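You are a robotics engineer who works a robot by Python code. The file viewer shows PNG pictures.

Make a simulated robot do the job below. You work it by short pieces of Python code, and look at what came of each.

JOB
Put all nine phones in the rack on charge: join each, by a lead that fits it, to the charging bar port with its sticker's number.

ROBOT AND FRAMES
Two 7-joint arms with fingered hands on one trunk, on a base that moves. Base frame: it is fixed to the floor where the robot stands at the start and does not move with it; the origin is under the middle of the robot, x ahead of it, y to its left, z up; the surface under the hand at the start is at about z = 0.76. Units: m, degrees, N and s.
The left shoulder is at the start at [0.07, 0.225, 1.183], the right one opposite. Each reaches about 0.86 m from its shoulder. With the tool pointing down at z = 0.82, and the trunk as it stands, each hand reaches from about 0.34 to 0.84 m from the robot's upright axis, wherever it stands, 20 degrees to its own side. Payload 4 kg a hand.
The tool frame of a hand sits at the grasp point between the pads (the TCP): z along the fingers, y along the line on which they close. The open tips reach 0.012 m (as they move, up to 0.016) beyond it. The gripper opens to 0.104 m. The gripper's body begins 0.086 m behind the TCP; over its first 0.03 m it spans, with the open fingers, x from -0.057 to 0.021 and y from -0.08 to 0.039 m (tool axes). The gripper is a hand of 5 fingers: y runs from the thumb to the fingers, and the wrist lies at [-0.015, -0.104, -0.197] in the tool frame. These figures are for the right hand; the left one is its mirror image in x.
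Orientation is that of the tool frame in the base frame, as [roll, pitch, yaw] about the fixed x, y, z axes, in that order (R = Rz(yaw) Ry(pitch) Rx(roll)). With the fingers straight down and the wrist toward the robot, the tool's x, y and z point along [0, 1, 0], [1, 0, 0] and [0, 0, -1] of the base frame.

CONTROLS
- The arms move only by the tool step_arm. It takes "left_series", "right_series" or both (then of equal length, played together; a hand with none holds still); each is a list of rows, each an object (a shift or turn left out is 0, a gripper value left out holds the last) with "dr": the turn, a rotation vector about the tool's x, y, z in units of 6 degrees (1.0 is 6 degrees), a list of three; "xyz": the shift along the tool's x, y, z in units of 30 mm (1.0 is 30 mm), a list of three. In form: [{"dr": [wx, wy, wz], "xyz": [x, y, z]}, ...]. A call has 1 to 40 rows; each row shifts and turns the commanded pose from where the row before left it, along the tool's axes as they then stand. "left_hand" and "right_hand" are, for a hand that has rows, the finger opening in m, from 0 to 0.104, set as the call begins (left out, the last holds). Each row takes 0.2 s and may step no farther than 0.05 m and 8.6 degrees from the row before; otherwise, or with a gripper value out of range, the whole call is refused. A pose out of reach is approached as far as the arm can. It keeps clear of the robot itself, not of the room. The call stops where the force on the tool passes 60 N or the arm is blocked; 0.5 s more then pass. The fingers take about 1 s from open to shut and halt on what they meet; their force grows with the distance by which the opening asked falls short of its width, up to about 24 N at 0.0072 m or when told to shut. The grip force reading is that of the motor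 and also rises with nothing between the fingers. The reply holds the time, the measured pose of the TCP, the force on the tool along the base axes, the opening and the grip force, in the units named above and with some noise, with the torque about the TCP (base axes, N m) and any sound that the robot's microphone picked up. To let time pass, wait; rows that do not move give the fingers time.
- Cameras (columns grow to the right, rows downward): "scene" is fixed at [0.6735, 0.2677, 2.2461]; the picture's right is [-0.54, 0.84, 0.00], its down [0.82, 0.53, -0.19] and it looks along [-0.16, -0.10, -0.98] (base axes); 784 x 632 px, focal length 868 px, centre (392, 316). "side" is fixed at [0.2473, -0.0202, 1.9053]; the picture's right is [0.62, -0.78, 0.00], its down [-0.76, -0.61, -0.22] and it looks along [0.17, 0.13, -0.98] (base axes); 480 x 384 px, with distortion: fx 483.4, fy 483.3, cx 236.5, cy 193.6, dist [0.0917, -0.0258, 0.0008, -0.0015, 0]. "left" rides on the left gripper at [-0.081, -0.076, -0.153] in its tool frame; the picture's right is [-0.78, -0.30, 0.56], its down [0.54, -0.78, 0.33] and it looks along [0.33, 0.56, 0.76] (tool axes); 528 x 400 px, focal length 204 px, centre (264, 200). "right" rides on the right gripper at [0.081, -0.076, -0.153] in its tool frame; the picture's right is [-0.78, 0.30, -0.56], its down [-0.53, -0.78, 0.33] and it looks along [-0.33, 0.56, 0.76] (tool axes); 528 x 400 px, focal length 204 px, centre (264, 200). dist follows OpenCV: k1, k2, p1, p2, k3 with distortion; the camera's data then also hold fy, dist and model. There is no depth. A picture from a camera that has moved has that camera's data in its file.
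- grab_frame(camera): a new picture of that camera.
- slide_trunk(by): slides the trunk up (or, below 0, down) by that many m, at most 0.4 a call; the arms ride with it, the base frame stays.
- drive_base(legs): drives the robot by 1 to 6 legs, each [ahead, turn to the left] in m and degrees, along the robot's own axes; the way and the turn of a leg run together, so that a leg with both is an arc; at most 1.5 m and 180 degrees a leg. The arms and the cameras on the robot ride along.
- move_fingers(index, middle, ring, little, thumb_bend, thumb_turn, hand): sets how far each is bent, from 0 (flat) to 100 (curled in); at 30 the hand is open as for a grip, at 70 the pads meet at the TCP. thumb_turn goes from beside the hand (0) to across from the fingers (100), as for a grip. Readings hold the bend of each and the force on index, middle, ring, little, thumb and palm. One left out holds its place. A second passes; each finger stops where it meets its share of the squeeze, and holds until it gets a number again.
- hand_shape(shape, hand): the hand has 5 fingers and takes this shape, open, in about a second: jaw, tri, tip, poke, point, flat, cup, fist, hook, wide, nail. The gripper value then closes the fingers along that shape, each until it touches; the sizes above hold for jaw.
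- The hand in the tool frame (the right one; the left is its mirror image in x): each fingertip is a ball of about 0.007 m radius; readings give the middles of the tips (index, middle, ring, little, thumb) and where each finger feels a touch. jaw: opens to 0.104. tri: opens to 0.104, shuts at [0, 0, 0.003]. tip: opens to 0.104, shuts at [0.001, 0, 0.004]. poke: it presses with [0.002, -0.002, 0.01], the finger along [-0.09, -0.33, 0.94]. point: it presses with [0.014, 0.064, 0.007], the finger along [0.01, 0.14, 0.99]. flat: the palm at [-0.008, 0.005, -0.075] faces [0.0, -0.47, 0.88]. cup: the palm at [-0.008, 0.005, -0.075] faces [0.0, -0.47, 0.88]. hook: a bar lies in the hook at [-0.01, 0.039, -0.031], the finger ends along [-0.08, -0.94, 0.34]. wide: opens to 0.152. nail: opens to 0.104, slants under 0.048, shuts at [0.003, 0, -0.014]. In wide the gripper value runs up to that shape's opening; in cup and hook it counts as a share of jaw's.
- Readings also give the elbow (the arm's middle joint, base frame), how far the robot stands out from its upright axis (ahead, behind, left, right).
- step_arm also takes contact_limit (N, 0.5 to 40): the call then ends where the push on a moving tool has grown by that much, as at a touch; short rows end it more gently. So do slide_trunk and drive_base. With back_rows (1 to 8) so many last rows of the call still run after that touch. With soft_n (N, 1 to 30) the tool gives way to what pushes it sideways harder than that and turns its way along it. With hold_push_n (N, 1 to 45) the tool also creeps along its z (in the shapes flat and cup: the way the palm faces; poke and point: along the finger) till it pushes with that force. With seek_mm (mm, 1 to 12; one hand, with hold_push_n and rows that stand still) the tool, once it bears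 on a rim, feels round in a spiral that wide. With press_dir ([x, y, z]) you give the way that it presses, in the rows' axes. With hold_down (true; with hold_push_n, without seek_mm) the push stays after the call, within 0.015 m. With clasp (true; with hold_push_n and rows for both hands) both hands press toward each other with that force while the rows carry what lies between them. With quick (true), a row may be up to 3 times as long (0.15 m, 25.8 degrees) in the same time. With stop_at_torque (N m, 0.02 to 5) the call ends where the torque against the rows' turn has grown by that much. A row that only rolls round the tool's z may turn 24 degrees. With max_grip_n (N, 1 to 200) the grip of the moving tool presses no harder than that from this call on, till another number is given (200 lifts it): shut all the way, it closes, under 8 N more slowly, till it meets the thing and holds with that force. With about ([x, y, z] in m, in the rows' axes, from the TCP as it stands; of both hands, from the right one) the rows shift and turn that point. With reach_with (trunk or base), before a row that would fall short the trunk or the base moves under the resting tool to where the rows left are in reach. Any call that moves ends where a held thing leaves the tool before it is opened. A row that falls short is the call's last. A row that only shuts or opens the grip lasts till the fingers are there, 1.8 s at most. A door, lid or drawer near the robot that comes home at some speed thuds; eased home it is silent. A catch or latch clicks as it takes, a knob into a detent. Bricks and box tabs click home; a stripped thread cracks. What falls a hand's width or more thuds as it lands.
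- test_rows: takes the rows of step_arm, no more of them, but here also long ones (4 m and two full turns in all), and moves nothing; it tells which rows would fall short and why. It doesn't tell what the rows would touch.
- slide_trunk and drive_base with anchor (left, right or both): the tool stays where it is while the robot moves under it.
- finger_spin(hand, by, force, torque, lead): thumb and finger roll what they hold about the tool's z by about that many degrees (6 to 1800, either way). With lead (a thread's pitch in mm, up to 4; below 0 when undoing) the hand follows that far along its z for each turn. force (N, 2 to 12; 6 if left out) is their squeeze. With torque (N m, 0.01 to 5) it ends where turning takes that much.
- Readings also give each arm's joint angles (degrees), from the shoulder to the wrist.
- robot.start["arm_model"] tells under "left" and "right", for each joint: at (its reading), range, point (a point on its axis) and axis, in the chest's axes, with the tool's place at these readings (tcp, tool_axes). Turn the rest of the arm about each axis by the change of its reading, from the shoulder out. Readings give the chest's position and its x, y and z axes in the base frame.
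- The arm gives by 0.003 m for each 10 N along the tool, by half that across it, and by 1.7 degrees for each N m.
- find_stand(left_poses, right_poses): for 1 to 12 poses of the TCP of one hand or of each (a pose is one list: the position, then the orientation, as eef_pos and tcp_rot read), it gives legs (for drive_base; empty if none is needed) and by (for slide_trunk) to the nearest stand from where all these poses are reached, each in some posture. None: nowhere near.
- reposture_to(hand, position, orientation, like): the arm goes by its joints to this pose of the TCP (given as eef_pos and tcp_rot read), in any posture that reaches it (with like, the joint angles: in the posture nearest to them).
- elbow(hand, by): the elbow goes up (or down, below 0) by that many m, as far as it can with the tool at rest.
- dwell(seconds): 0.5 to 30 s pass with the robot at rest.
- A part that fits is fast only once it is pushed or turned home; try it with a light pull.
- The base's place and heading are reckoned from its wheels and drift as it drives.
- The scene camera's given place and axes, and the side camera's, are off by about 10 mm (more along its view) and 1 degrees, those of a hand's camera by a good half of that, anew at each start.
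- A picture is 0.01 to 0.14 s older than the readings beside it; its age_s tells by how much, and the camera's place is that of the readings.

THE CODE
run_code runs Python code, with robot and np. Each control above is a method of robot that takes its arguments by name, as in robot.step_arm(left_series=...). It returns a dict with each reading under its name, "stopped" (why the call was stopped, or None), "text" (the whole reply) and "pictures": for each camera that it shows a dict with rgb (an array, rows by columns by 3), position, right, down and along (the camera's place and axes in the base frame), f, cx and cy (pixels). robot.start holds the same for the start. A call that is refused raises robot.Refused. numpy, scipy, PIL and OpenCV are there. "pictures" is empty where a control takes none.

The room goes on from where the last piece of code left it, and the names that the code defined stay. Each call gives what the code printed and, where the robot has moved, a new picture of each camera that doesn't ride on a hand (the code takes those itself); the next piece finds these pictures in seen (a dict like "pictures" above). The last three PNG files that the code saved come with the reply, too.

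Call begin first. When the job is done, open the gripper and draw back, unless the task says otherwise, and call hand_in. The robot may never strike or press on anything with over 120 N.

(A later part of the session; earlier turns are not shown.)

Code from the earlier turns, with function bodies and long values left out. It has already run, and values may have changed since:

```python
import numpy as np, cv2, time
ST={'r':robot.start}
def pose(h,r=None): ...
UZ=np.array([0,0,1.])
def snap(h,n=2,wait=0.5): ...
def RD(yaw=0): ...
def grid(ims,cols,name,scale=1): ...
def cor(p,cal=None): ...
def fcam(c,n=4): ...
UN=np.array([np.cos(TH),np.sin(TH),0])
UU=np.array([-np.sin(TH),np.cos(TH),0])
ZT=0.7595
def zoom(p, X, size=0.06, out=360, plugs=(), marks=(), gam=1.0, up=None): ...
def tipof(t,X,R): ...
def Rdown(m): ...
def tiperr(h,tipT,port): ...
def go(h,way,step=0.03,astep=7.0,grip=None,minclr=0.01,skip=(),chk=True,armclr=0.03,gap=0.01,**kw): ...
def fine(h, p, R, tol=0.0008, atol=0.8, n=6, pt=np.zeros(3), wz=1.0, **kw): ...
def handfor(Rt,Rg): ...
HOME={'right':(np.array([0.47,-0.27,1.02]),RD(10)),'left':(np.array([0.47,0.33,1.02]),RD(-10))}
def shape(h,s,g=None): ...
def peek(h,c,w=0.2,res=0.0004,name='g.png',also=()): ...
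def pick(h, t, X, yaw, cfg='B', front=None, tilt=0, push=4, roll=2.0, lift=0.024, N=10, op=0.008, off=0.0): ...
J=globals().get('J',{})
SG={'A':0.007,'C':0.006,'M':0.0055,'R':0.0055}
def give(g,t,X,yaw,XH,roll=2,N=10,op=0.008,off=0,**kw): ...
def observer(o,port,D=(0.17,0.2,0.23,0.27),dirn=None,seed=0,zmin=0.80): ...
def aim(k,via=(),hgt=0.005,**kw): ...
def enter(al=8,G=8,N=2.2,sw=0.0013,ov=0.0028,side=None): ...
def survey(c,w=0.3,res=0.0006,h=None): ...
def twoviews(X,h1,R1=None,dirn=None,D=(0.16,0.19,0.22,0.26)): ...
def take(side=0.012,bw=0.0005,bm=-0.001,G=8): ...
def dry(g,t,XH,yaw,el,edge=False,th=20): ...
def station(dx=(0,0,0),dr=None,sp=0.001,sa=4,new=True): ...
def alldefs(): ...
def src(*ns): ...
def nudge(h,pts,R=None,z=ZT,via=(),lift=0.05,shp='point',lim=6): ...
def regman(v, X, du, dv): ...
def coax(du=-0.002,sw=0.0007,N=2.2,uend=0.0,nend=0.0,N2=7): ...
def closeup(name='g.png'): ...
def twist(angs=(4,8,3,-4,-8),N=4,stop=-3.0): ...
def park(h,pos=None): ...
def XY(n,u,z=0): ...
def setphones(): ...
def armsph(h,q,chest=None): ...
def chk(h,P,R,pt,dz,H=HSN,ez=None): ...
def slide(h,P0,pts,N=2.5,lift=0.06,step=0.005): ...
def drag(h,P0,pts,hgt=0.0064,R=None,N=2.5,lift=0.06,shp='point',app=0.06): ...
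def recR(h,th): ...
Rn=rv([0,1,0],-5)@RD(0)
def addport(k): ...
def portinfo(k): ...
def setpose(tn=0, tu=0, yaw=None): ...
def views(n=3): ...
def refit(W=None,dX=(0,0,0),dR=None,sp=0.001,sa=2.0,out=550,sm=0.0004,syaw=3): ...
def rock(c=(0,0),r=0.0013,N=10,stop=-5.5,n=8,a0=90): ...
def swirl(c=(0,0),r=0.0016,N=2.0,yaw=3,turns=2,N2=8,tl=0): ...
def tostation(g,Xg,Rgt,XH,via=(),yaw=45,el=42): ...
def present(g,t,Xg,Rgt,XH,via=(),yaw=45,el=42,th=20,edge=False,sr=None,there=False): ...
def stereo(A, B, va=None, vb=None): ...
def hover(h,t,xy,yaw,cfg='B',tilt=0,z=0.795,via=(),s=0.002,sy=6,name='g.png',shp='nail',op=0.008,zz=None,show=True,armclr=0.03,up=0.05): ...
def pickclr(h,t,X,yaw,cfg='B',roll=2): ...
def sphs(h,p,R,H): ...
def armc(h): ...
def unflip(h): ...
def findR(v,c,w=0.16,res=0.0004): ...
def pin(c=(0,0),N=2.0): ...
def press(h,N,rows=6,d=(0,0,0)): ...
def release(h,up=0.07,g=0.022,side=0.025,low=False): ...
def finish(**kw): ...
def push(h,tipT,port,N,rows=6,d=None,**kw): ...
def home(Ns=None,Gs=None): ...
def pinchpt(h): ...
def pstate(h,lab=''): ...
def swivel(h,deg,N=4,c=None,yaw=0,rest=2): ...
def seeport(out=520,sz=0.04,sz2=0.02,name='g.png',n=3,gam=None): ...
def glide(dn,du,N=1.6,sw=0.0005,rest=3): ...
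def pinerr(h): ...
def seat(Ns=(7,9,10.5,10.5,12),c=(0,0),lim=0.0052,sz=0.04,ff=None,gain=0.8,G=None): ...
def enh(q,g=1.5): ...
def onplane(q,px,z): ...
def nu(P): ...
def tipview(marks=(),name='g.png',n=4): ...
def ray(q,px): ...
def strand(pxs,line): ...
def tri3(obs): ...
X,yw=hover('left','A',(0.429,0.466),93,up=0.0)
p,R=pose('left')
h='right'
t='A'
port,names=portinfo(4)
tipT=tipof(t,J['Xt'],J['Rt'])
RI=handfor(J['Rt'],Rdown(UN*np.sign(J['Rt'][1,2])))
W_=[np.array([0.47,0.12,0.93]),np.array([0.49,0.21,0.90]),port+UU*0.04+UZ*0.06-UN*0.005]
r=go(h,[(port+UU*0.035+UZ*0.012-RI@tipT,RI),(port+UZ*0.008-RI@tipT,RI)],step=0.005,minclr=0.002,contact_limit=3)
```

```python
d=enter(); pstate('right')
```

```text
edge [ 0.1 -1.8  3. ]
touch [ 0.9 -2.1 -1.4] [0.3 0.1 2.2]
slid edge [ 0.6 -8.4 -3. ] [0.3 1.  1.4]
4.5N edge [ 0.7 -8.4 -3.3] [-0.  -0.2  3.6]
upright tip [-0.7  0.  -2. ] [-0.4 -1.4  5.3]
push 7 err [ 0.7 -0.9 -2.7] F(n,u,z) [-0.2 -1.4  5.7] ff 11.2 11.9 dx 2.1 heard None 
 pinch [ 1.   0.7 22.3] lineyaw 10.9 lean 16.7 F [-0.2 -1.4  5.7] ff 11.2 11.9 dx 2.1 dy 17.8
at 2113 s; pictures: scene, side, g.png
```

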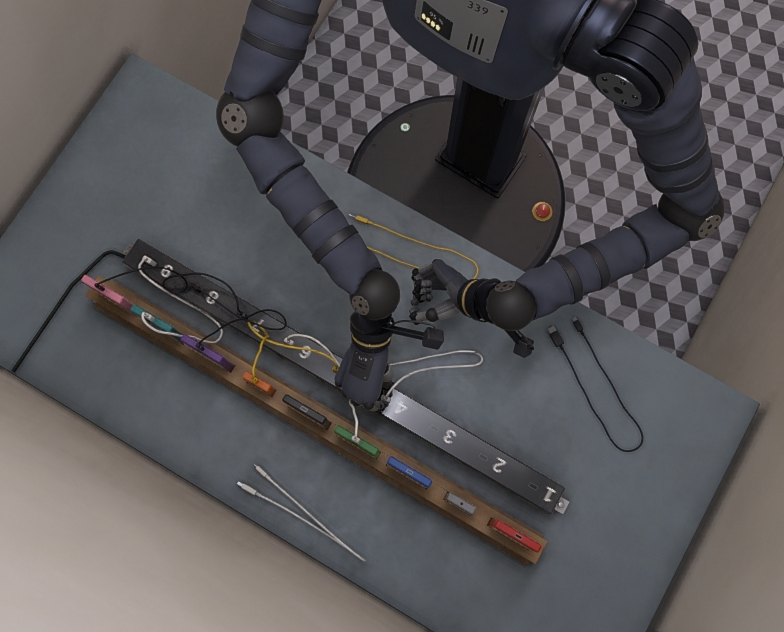

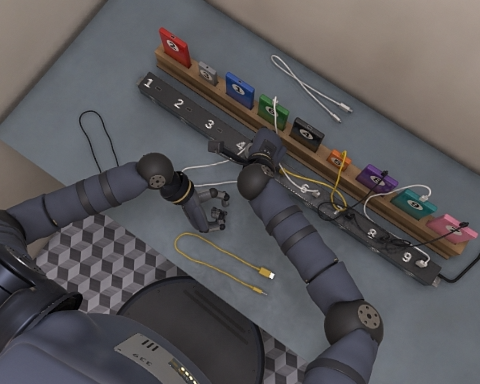

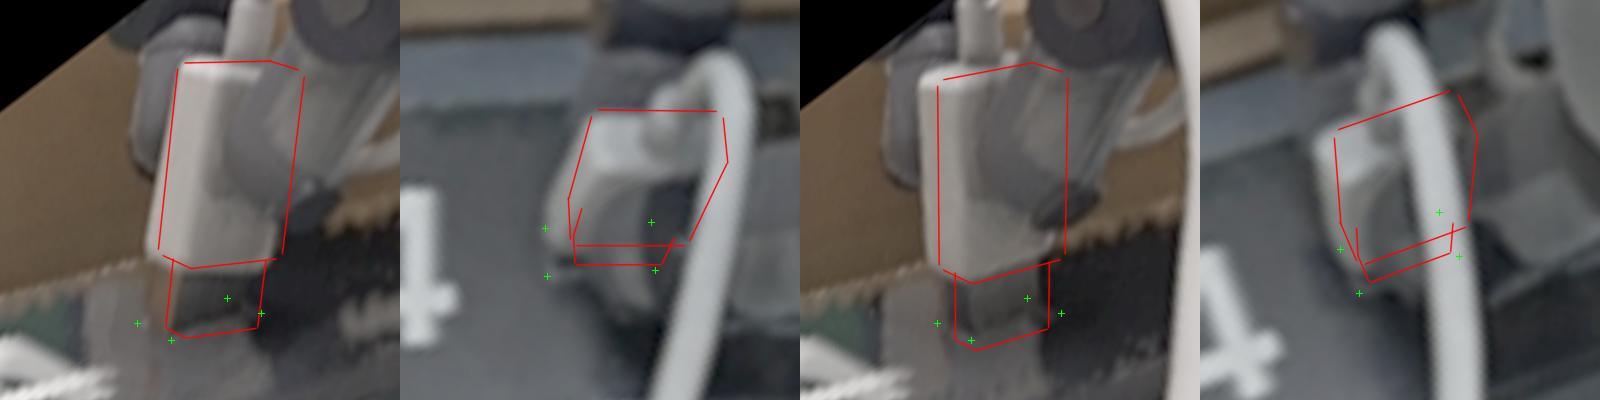

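```python
for k in range(3):
    r=swivel('right',0,5,c=(-0.0003,0.0),yaw=-3.5,rest=3); e=tiperr('right',J['tipT'],J['port']); print(e)
    if e[2]<-4.2: break
closeup()
```

```text
swivel pinch [-1.5 -0.2 23.1] lineyaw 7.3 lean 16.5 F [ 1.5 -0.4  4.3] ff 12.1 10.5 dx 2.1 dy 17.8  
[-1.9 -1.9 -1.9]
swivel pinch [-0.5  1.5 22.2] lineyaw 6.1 lean 16.7 F [-0.  -1.1  4.9] ff 11.3 11.0 dx 2.7 dy 17.3  
[-0.7 -0.3 -3. ]
swivel pinch [ 1.  -0.1 21.6] lineyaw 2.6 lean 16.1 F [0.3 0.1 4.5] ff 11.3 11.1 dx 2.7 dy 17.3  
[ 0.6 -2.1 -3.5]
at 2118 s; pictures: scene, side, g.png
```

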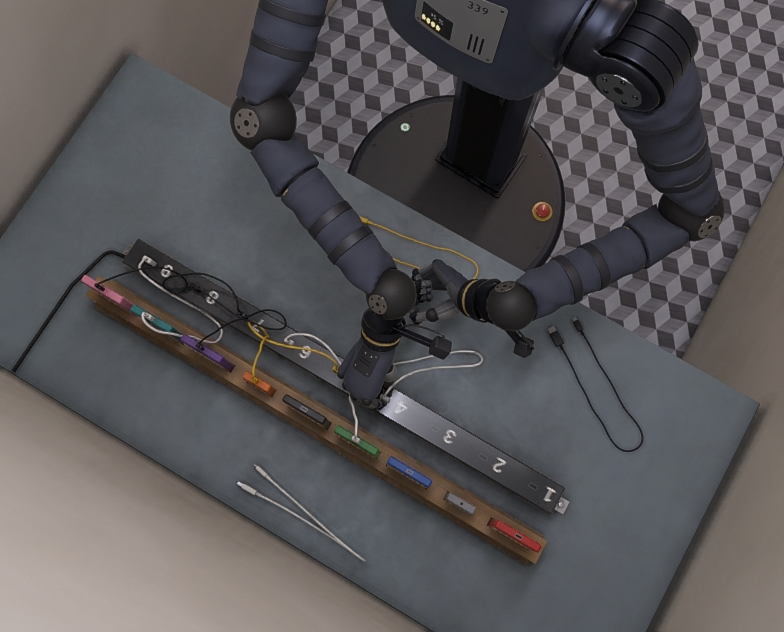

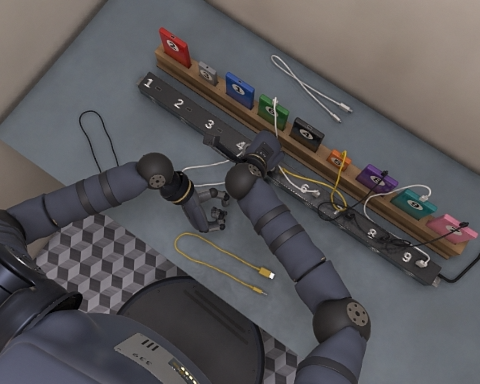

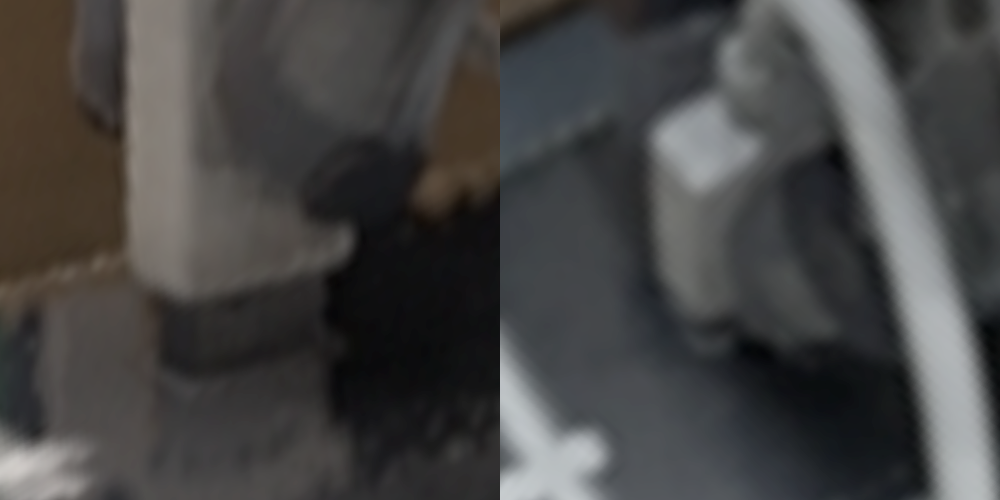

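```python
ok=home()
```

```text
push 11 err [-0.1 -0.9 -6.5] F(n,u,z) [0.7 0.4 8.9] ff 19.2 18.7 dx 1.4 heard None 
push 16 err [ -0.4  -0.9 -12.6] F(n,u,z) [ 0.6  0.1 12.2] ff 24.9 25.2 dx 2.9 heard snap 
push 2 err [  0.7  -0.2 -10.1] F(n,u,z) [1.2 1.4 6.9] ff 24.3 22.2 dx 2.9 heard None 
SNAPPED
at 2123 s; pictures: scene, side, g1.png
```

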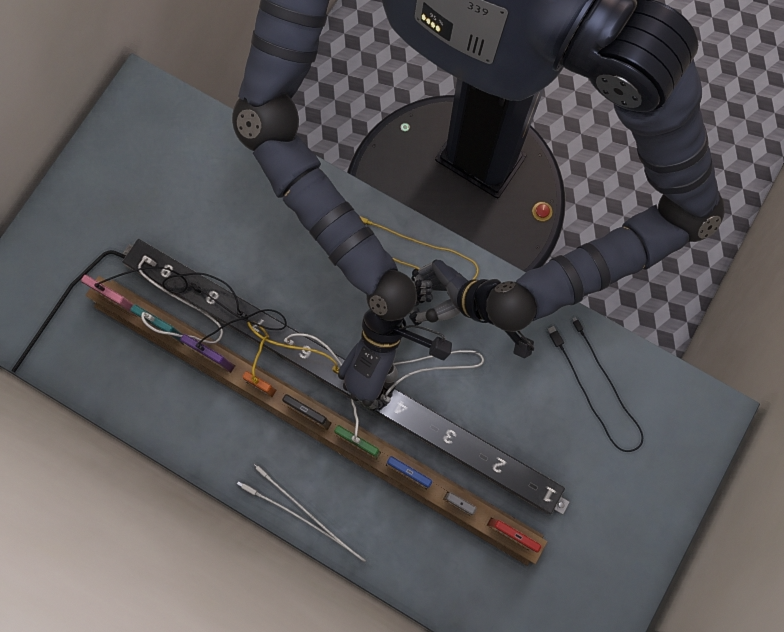

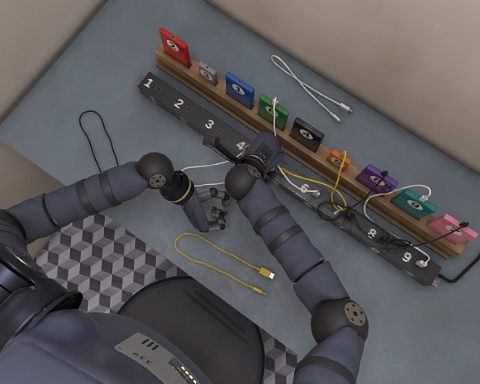

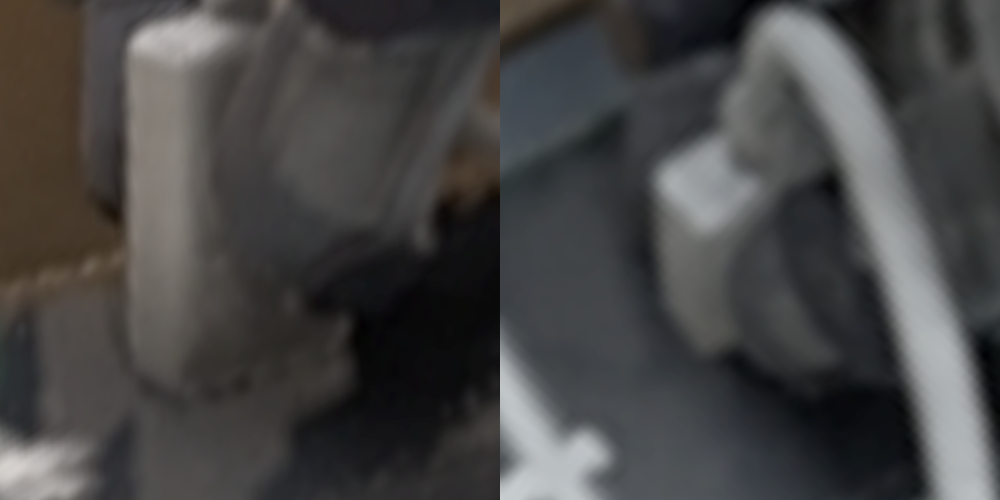

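```python
release('right',side=0.012)
p,R=pose('right'); r=go('right',(p+[-0.03,0,0.08],R),minclr=None,gap=0.0,step=0.01); print(r['right_ft_force'])
J['last']=zoom(cor(snap('left',2,0)),J['port']+UZ*0.02,0.09,400,gam=0.7); addport(4)
park('left'); unflip('left'); park('right')
survey((0.45,0.2),0.36,0.0006,'left')
```

```text
released None [-0.7, 0.1, 0.4] [0.1, 0.0, 0.1, 0.0, 0.0, 0.1] None
[0.0, -0.6, 0.4]
!! arm near (0.0311, 'wallR', 2)
at 2145 s; pictures: scene, side, g.png
```

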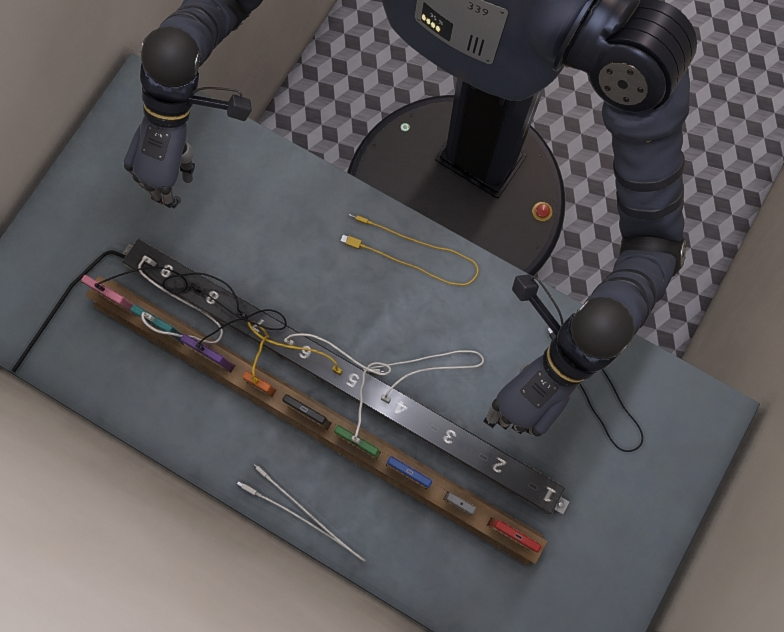

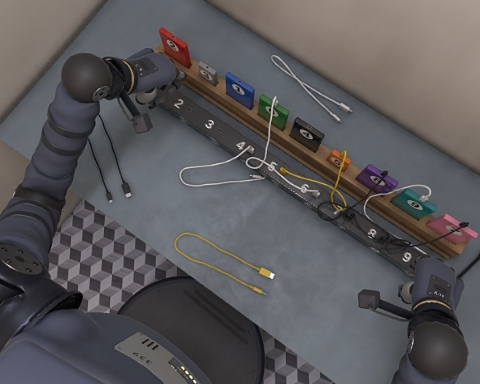

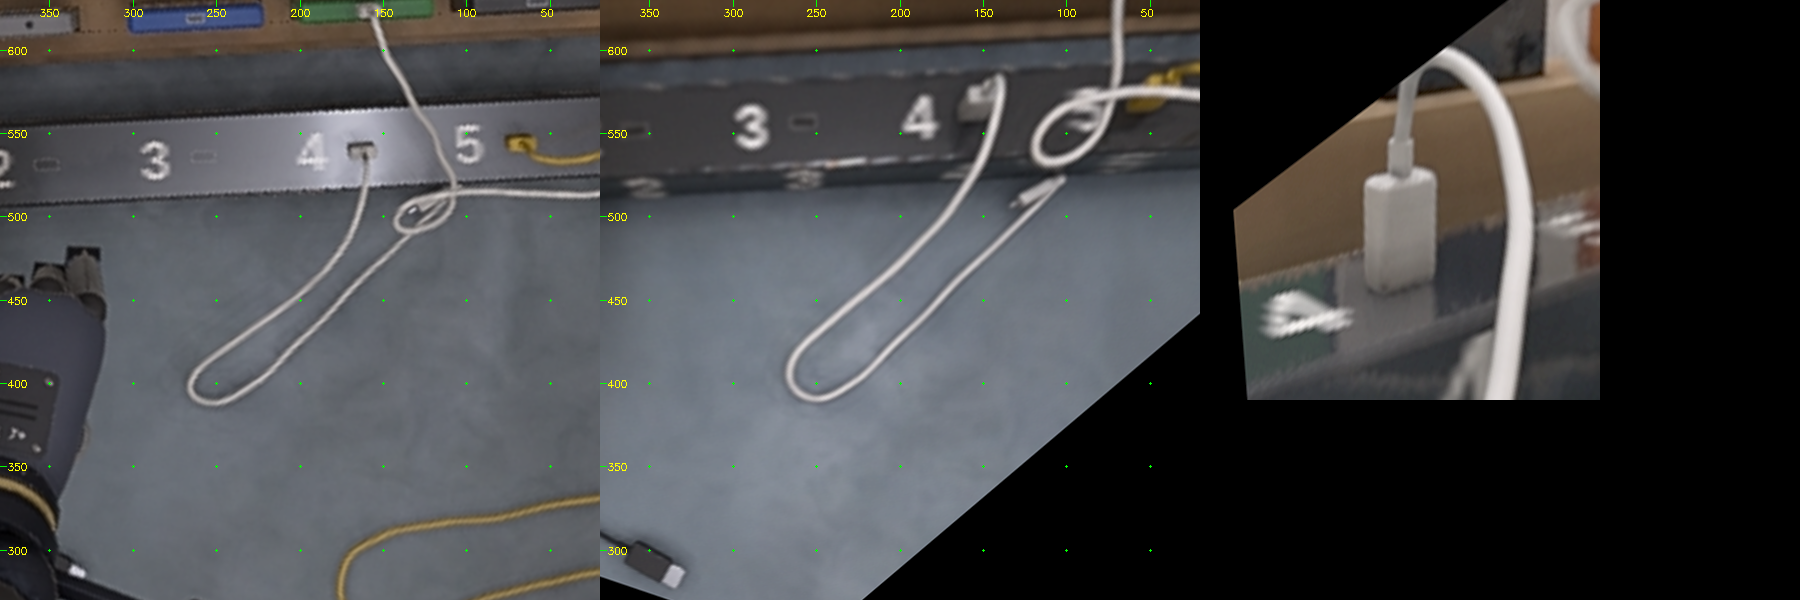

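```python
shape('left','point')
go('left',(np.array([0.44,0.22,0.86]),RD(0)),minclr=0.005)
v=cor(snap('left',3)); Cc=np.array([0.51,0.12,0.768]); vd=cor(fcam('side',5)); vr=cor(snap('right',3,0))
grid([zoom(v,Cc,0.09,500),zoom(vd,Cc,0.09,500),zoom(vr,Cc,0.09,500)],3,'g.png'); print(v['position'])
```

```text
[0.3644 0.1365 1.0162]
at 2149 s; pictures: scene, side, g.png
```

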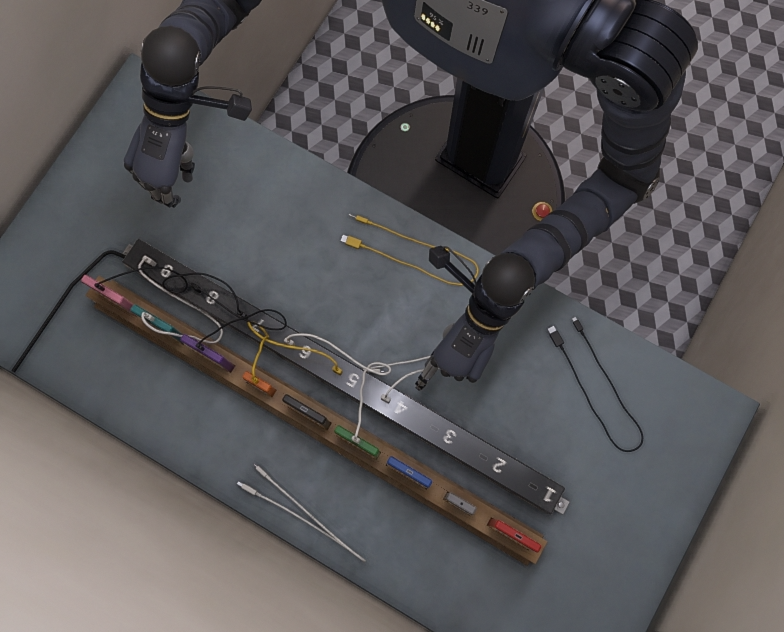

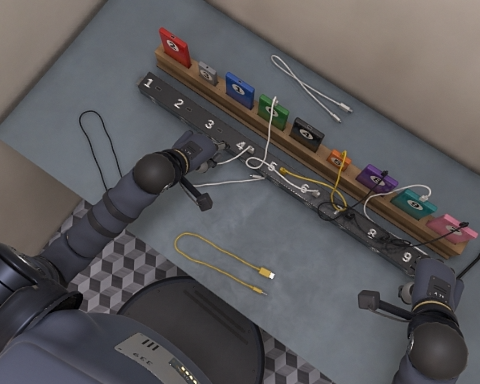

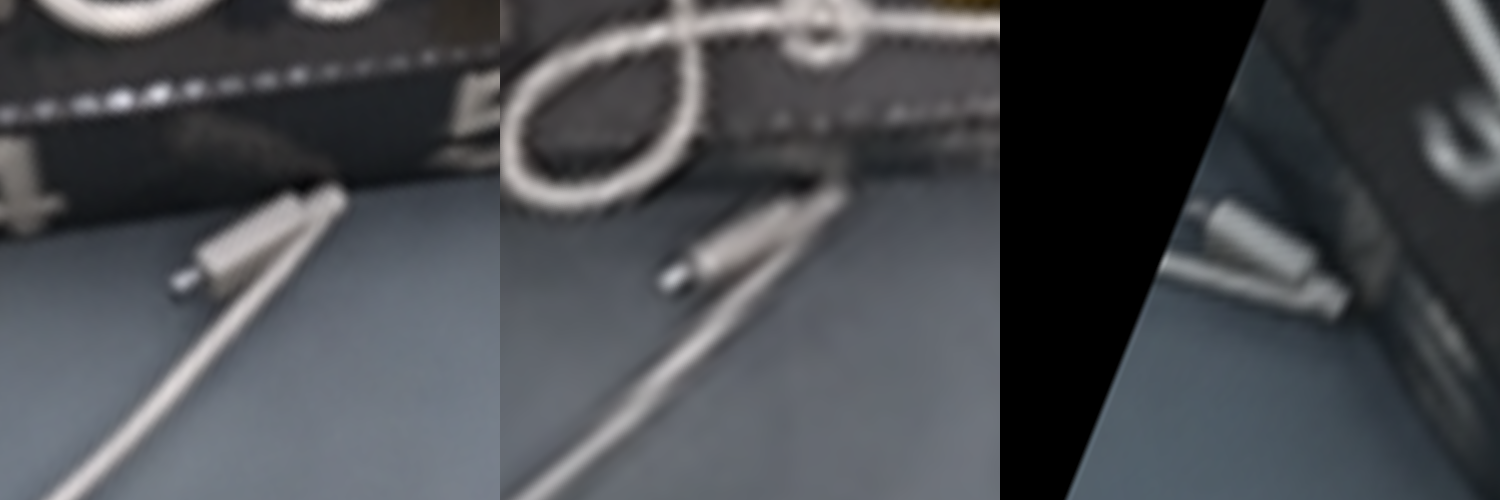

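```python
q=zoom(v,Cc,0.09,500)
print([onplane(q,px,ZT+0.002).round(4) for px in ((60,495),(170,390),(270,275),(335,205))])
nudge('left',[(0.490,0.152),(0.455,0.145),(0.415,0.13)],R=Rn,lift=0.08,lim=4)
go('left',(np.array([0.42,0.24,0.88]),RD(0)),minclr=0.005)
survey((0.44,0.16),0.28,0.0005,'left')
```

```text
[array([0.4695, 0.1569, 0.7615]), array([0.4869, 0.1367, 0.7615]), array([0.508 , 0.1165, 0.7615]), array([0.5216, 0.1025, 0.7615])]
down [0.4918 0.1525 0.7711] False
slid [0.4149 0.1315 0.7692]
at 2162 s; pictures: scene, side, g.png
```

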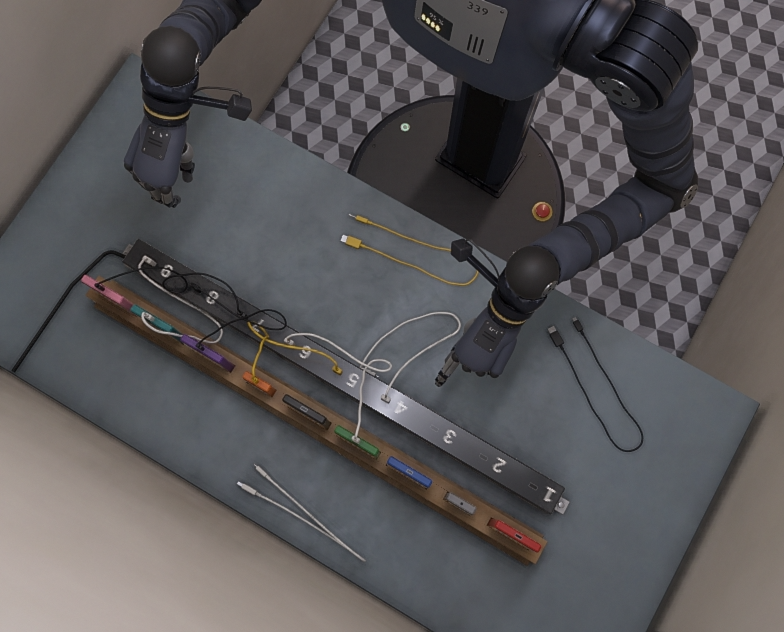

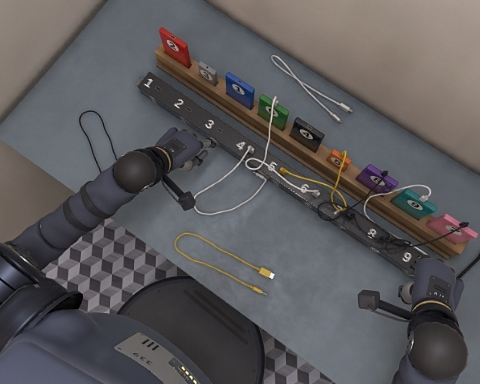

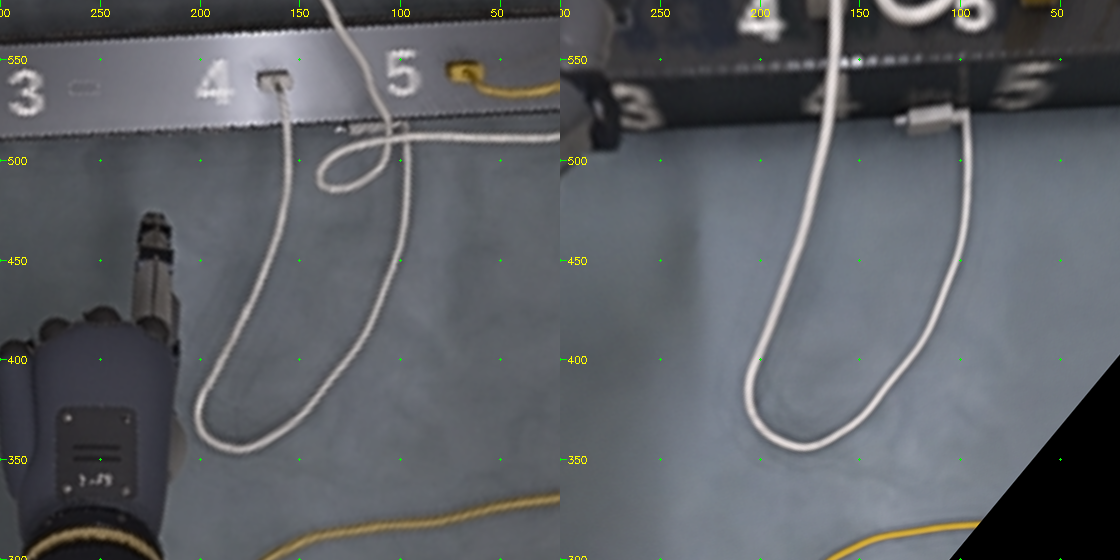

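```python
nudge('left',[(0.478,0.122),(0.470,0.09),(0.445,0.04),(0.425,-0.01)],R=Rn,lift=0.08,lim=4)
go('left',(np.array([0.40,0.17,0.88]),RD(0)),minclr=0.005)
survey((0.44,0.08),0.28,0.0005,'left')
```

```text
down [0.4783 0.1221 0.769 ] False
slid [ 0.4257 -0.0111  0.7709]
at 2179 s; pictures: scene, side, g.png
```

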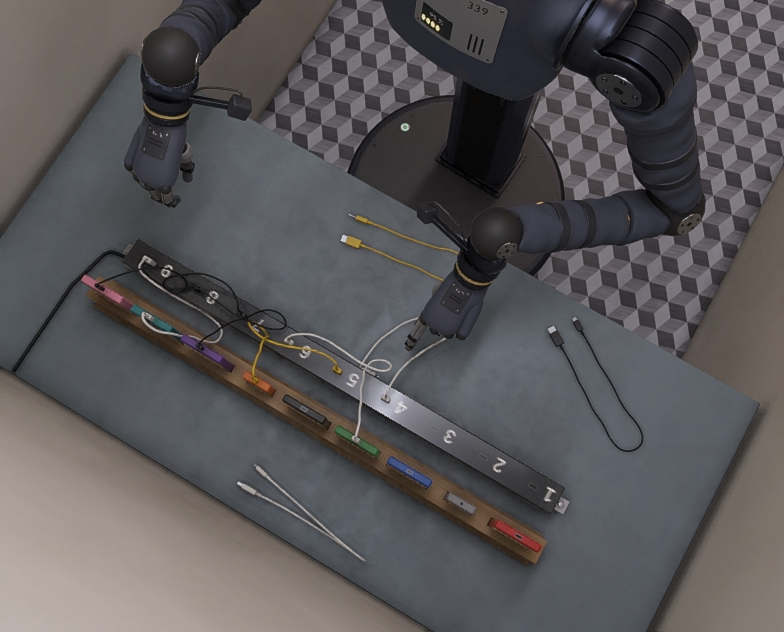

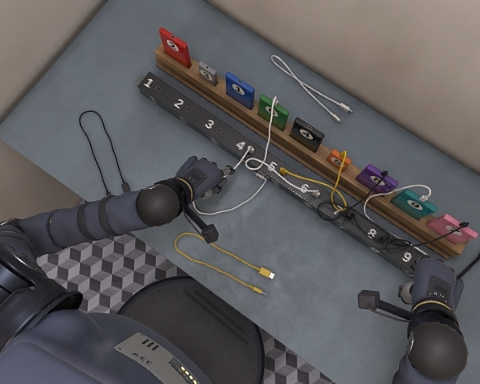

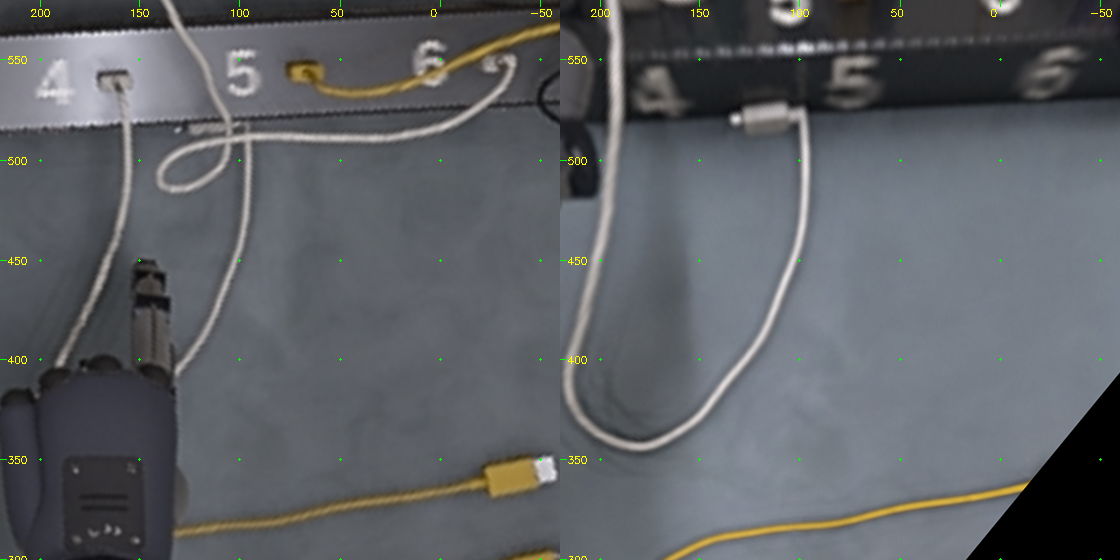

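```python
drag('left',(0.478,0.120),[(0.470,0.09),(0.445,0.04),(0.425,-0.01)],hgt=0.0,R=Rn,N=1.5,lift=0.08)
go('left',(np.array([0.40,0.17,0.88]),RD(0)),minclr=0.005)
survey((0.44,0.08),0.28,0.0005,'left')
```

```text
down [0.4757 0.12   0.7653] True
slid [ 0.4236 -0.0095  0.7646] [-0.1, 1.3, 1.7] None
at 2195 s; pictures: scene, side, g.png
```

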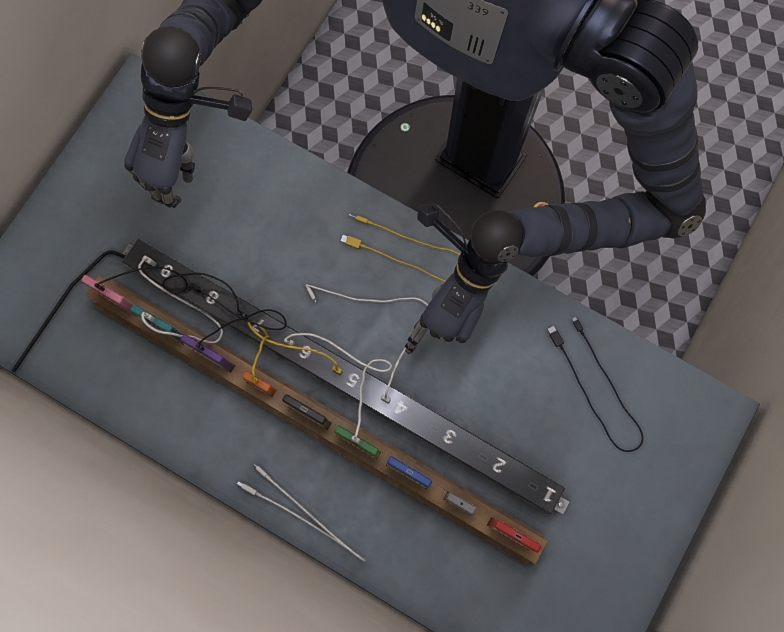

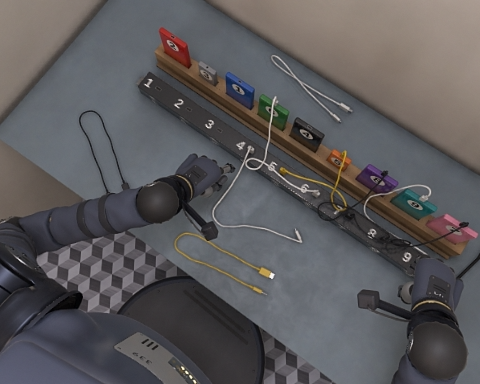

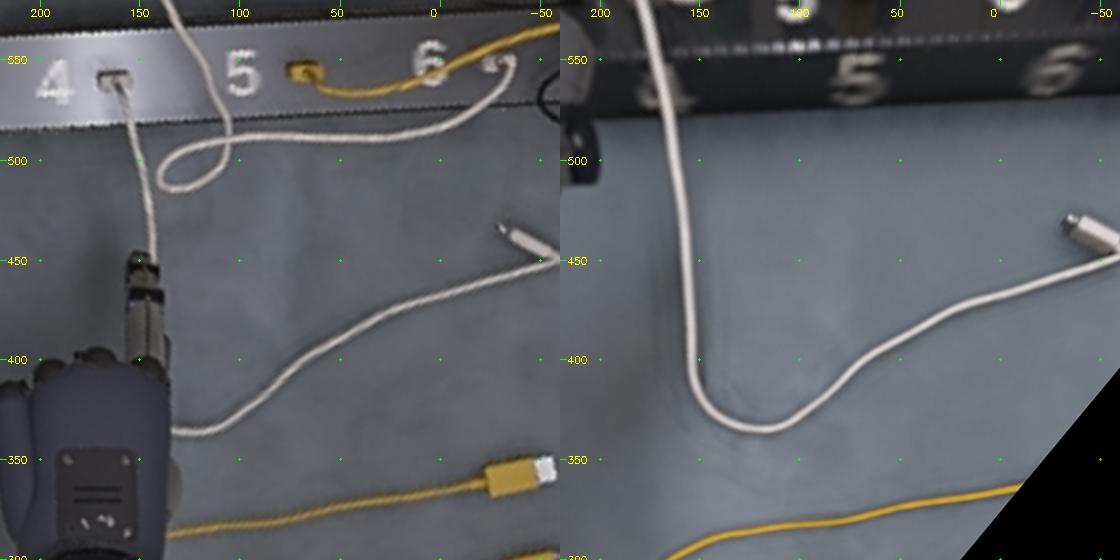

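```python
drag('left',(0.4585,-0.0445),[(0.470,-0.052)],hgt=0.0118,R=RD(0),N=1.2,lift=0.06)
go('left',(np.array([0.41,0.06,0.85]),RD(0)),minclr=0.005)
survey((0.45,-0.03),0.2,0.0004,'left')
```

```text
down [ 0.458  -0.0451  0.778 ] True
slid [ 0.4682 -0.0516  0.7769] [0.5, -0.1, 0.9] None
at 2207 s; pictures: scene, side, g.png
```

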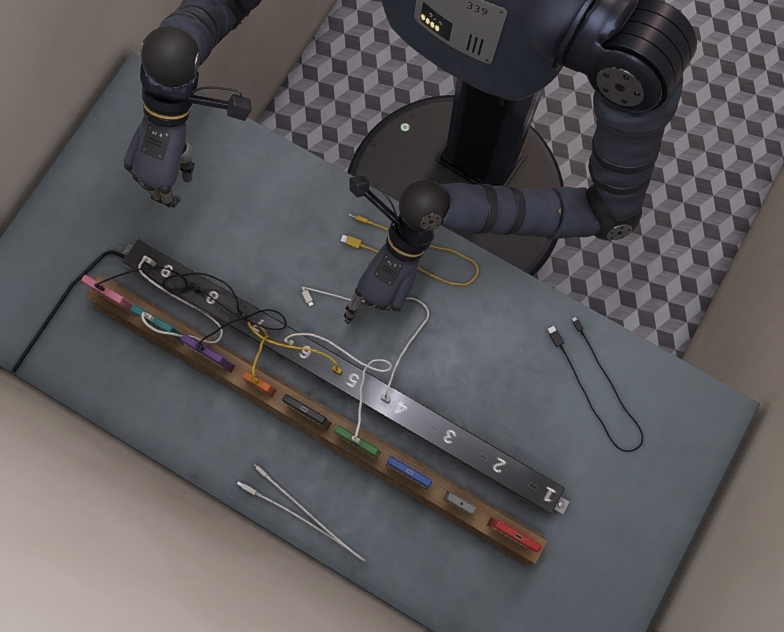

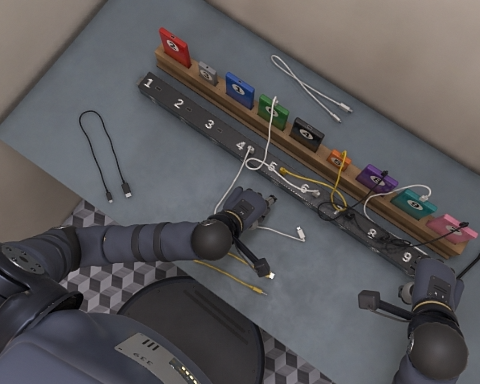

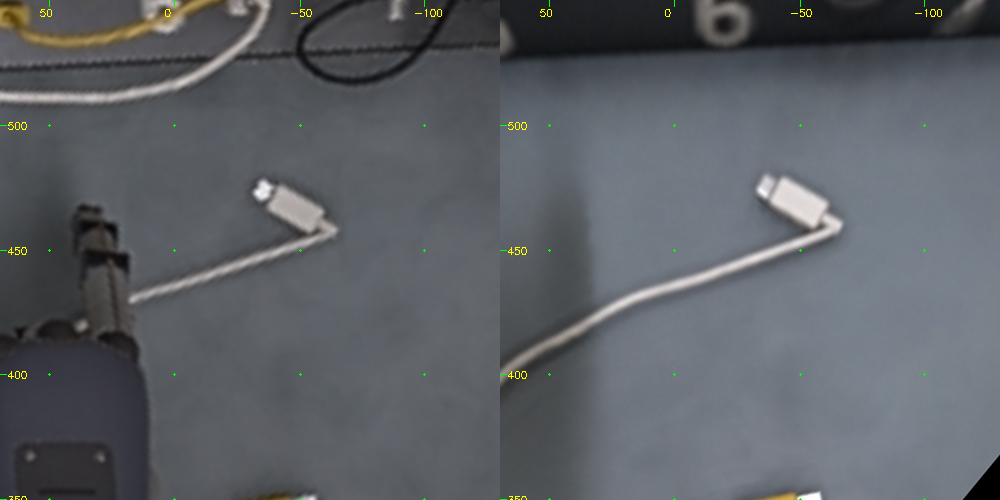

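```python
X,yw=hover('left','C',(0.468,-0.049),58)
dry('left','C',(0.45,0.0,0.96),45,42,th=15)
```

```text
plug [ 0.4684 -0.0477  0.7627] 60.0 q [21.1, 10.5, -52.3, 91.6, 9.5, -61.8, 23.0] elbow [0.2031, 0.2684, 0.963] pick clearance ((0.0118, 'bar', 2), (0.1405, 'table', 2))
left [ 27.  23. -34. 100.  75. -72.   7.] 0.0 (0.1071, 'port5', 8) (0.1554, 'pluggreen', 11)
right [ -0.  26. -26. 116.  80. -28. -45.] 0.0001 (0.1392, 'port6', 1) (0.1752, 'wallR', 2)
at 2210 s; pictures: scene, side, g.png
```

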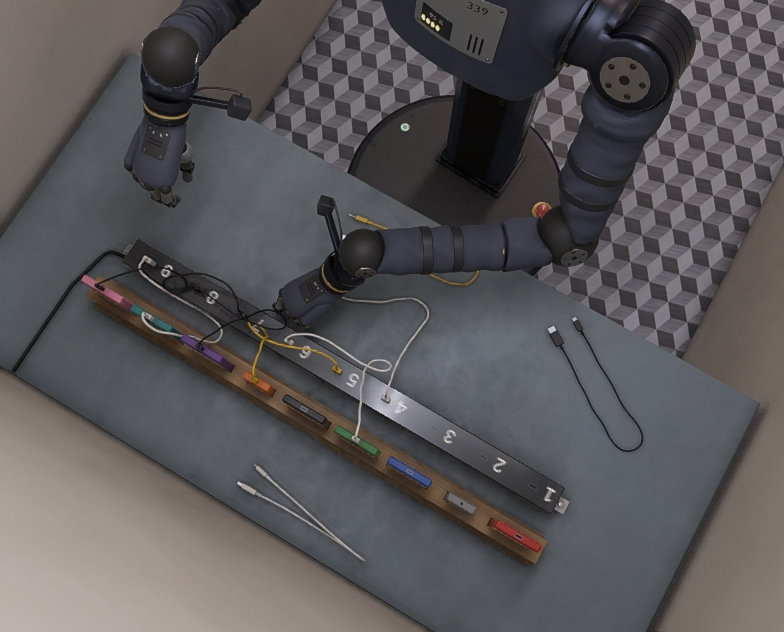

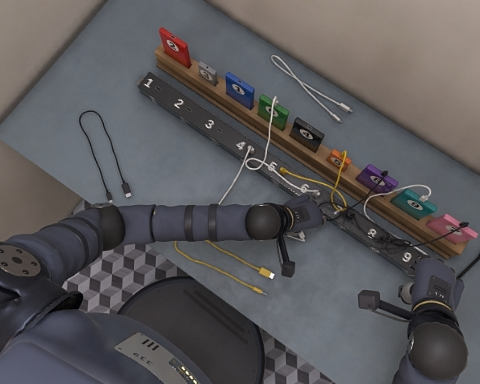

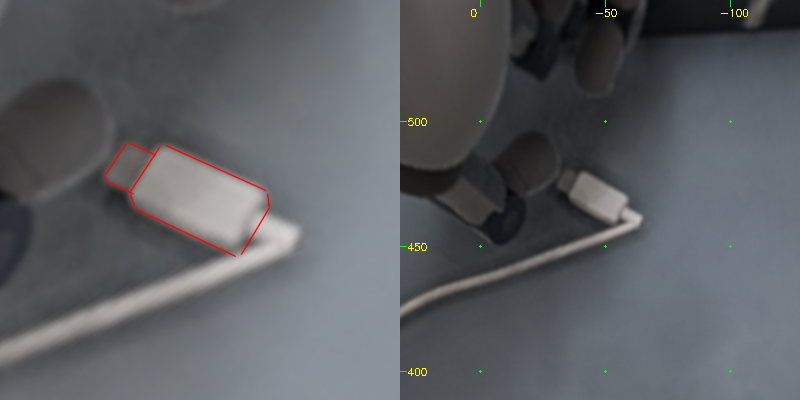

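```python
shape('right','tip',0.024)
try:
    Xg,Rgt=pick('left','C',X,yw,front=SG['C'])
    present('left','C',Xg,Rgt,(0.45,0.0,0.96),th=15)
except RuntimeError as e:
    print(e); peek('left',(0.465,-0.045),0.12,0.0003)
```

```text
down: along 0.3 across -0.1 tip heights [7.7 7.4] [0.2, 0.0, 0.0, 0.1, 1.8, 0.1]
shut: heights [6.6 7.1] 0.0072 [9.8, 0.1, 0.0, 0.0, 10.0, 0.0] None
lift None 0.0063 [8.7, 0.0, 0.0, 0.1, 8.7, 0.1]
 t 2223.7 gap 0.0061 ff [8.4, 0.0, 0.0, 0.0, 8.5, 0.1] F [-0.1, 0.8, -0.2] tips [-0.0047, 0.0083, -0.0125] [-0.002, -0.0126, -0.0145] touch [[-0.0019, 0.0034, -0.0099], None, None, None, [-0.0007, -0.0076, -0.011]] pos [0.45, -0.0017, 0.9485] stop None []
fit shift [-2.1 -0.7 -0.6] [-1.7  4.1  0.2] receiver sees it off by [ 0.1  0.2 -0.2]
at 2224 s; pictures: scene, side, g.png
```

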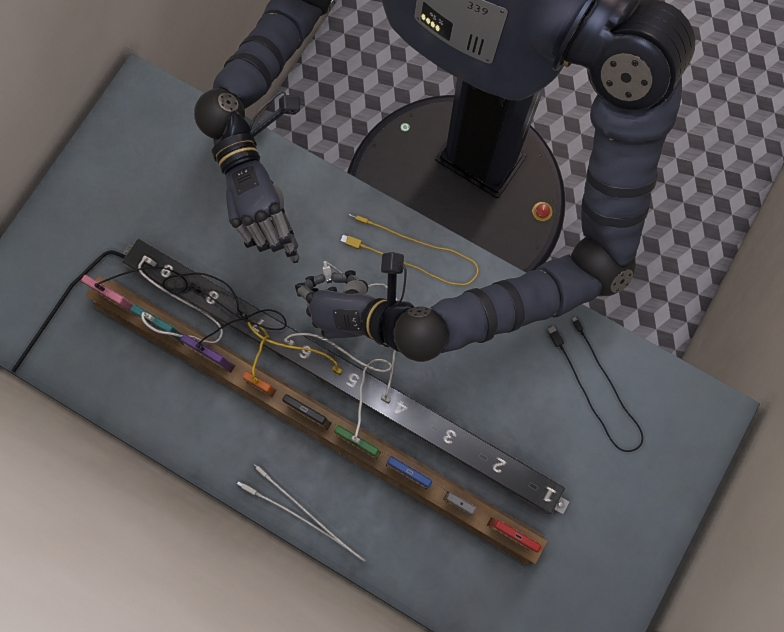

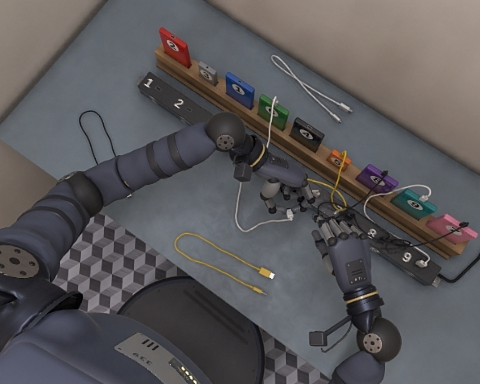

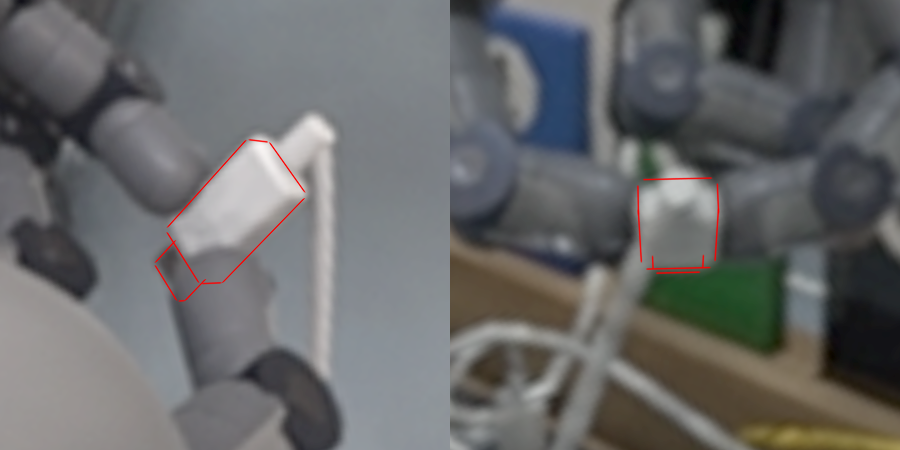

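```python
take(bw=0.0003)
```

```text
receiver off (a,w,m) [-0.1 -0.3 -0. ] [0.1, 0.0, 0.0, 0.1, 0.1, 0.0]
shut t 2231.0 gap 0.0 ff [8.9, 0.1, 0.0, 0.0, 8.7, 0.1] F [-0.3, -0.4, 1.1] tips [0.0004, 0.006, 0.0049] [-0.0001, -0.01, 0.0037] touch [[0.0004, 0.0016, 0.0052], None, None, None, [-0.0002, -0.0052, 0.0027]] pos [0.4459, -0.0063, 0.9668] stop None []
t 2235.6 touch-ball idx [ 0.4 -4.2  0.2] th [1.1 5.4 1.4] centres apart 16.2 mid touch [ 0.4 -1.4  4.6] N 8.6
centre-pinch (a,w,m) [3.2 0.7 0.6]
at 2236 s; pictures: scene, side, g0.png
```

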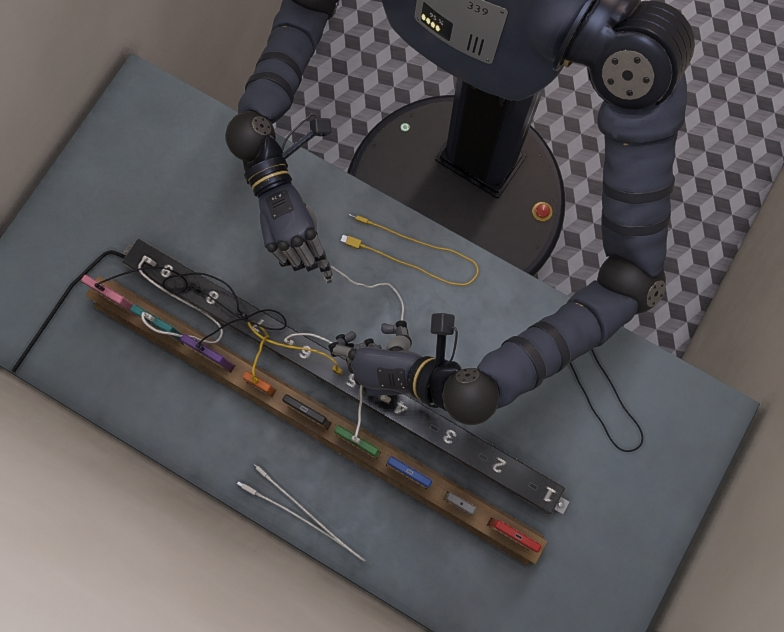

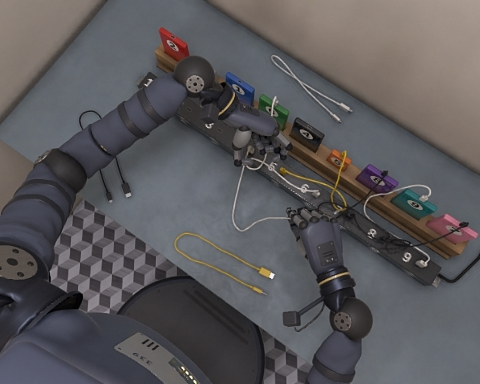

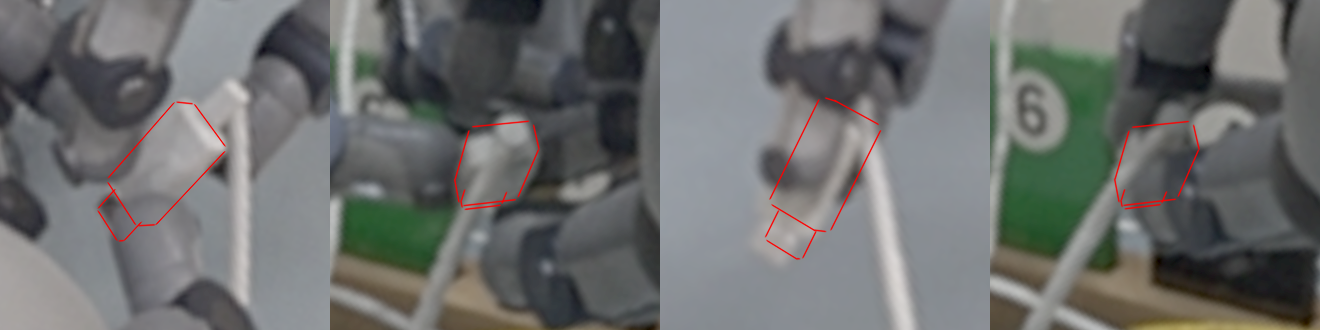

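```python
p,R=pose('left')
go('left',[(p+[-0.04,0.12,0.03],R),(np.array([0.46,0.40,1.04]),HOME['left'][1])],minclr=0.003)
aim('black',via=[(0.52,0.04,1.0),(0.61,0.075,0.99)],hgt=0.005,dirn=[-0.8,1,0.55],D=(0.14,0.17,0.2,0.23,0.27),zmin=0.90)
print(ST['r']['right_ft_force'],J['W'][0]['position']-J['port'])
```

```text
elbow [0.3256, -0.2092, 1.0565]
reg [array([0., 0., 0.]), array([ 0.4,  1. , -0.2])]
t 2249.1 touch-ball idx [ 0.  -3.8  0.3] th [1.6 5.5 1. ] centres apart 16.2 mid touch [ 0.5 -1.2  4.5] N 8.6
tilt n -0.2 u -1.1 yaw 1.1 tip err [ 0.3 -0.9  3.6] centre-pinch (a,w,m) [ 3.7 -0.8  0.8]
fit moved [ 0.4 -1.4 -0.5] [-0.8  0.3 -1.1] tips [0.0004 0.006  0.0049] [-0.001  -0.01    0.0029] 8.6
[-0.4, -0.3, 0.4] [-0.1033  0.1102  0.0895]
at 2249 s; pictures: scene, side, g.png
```

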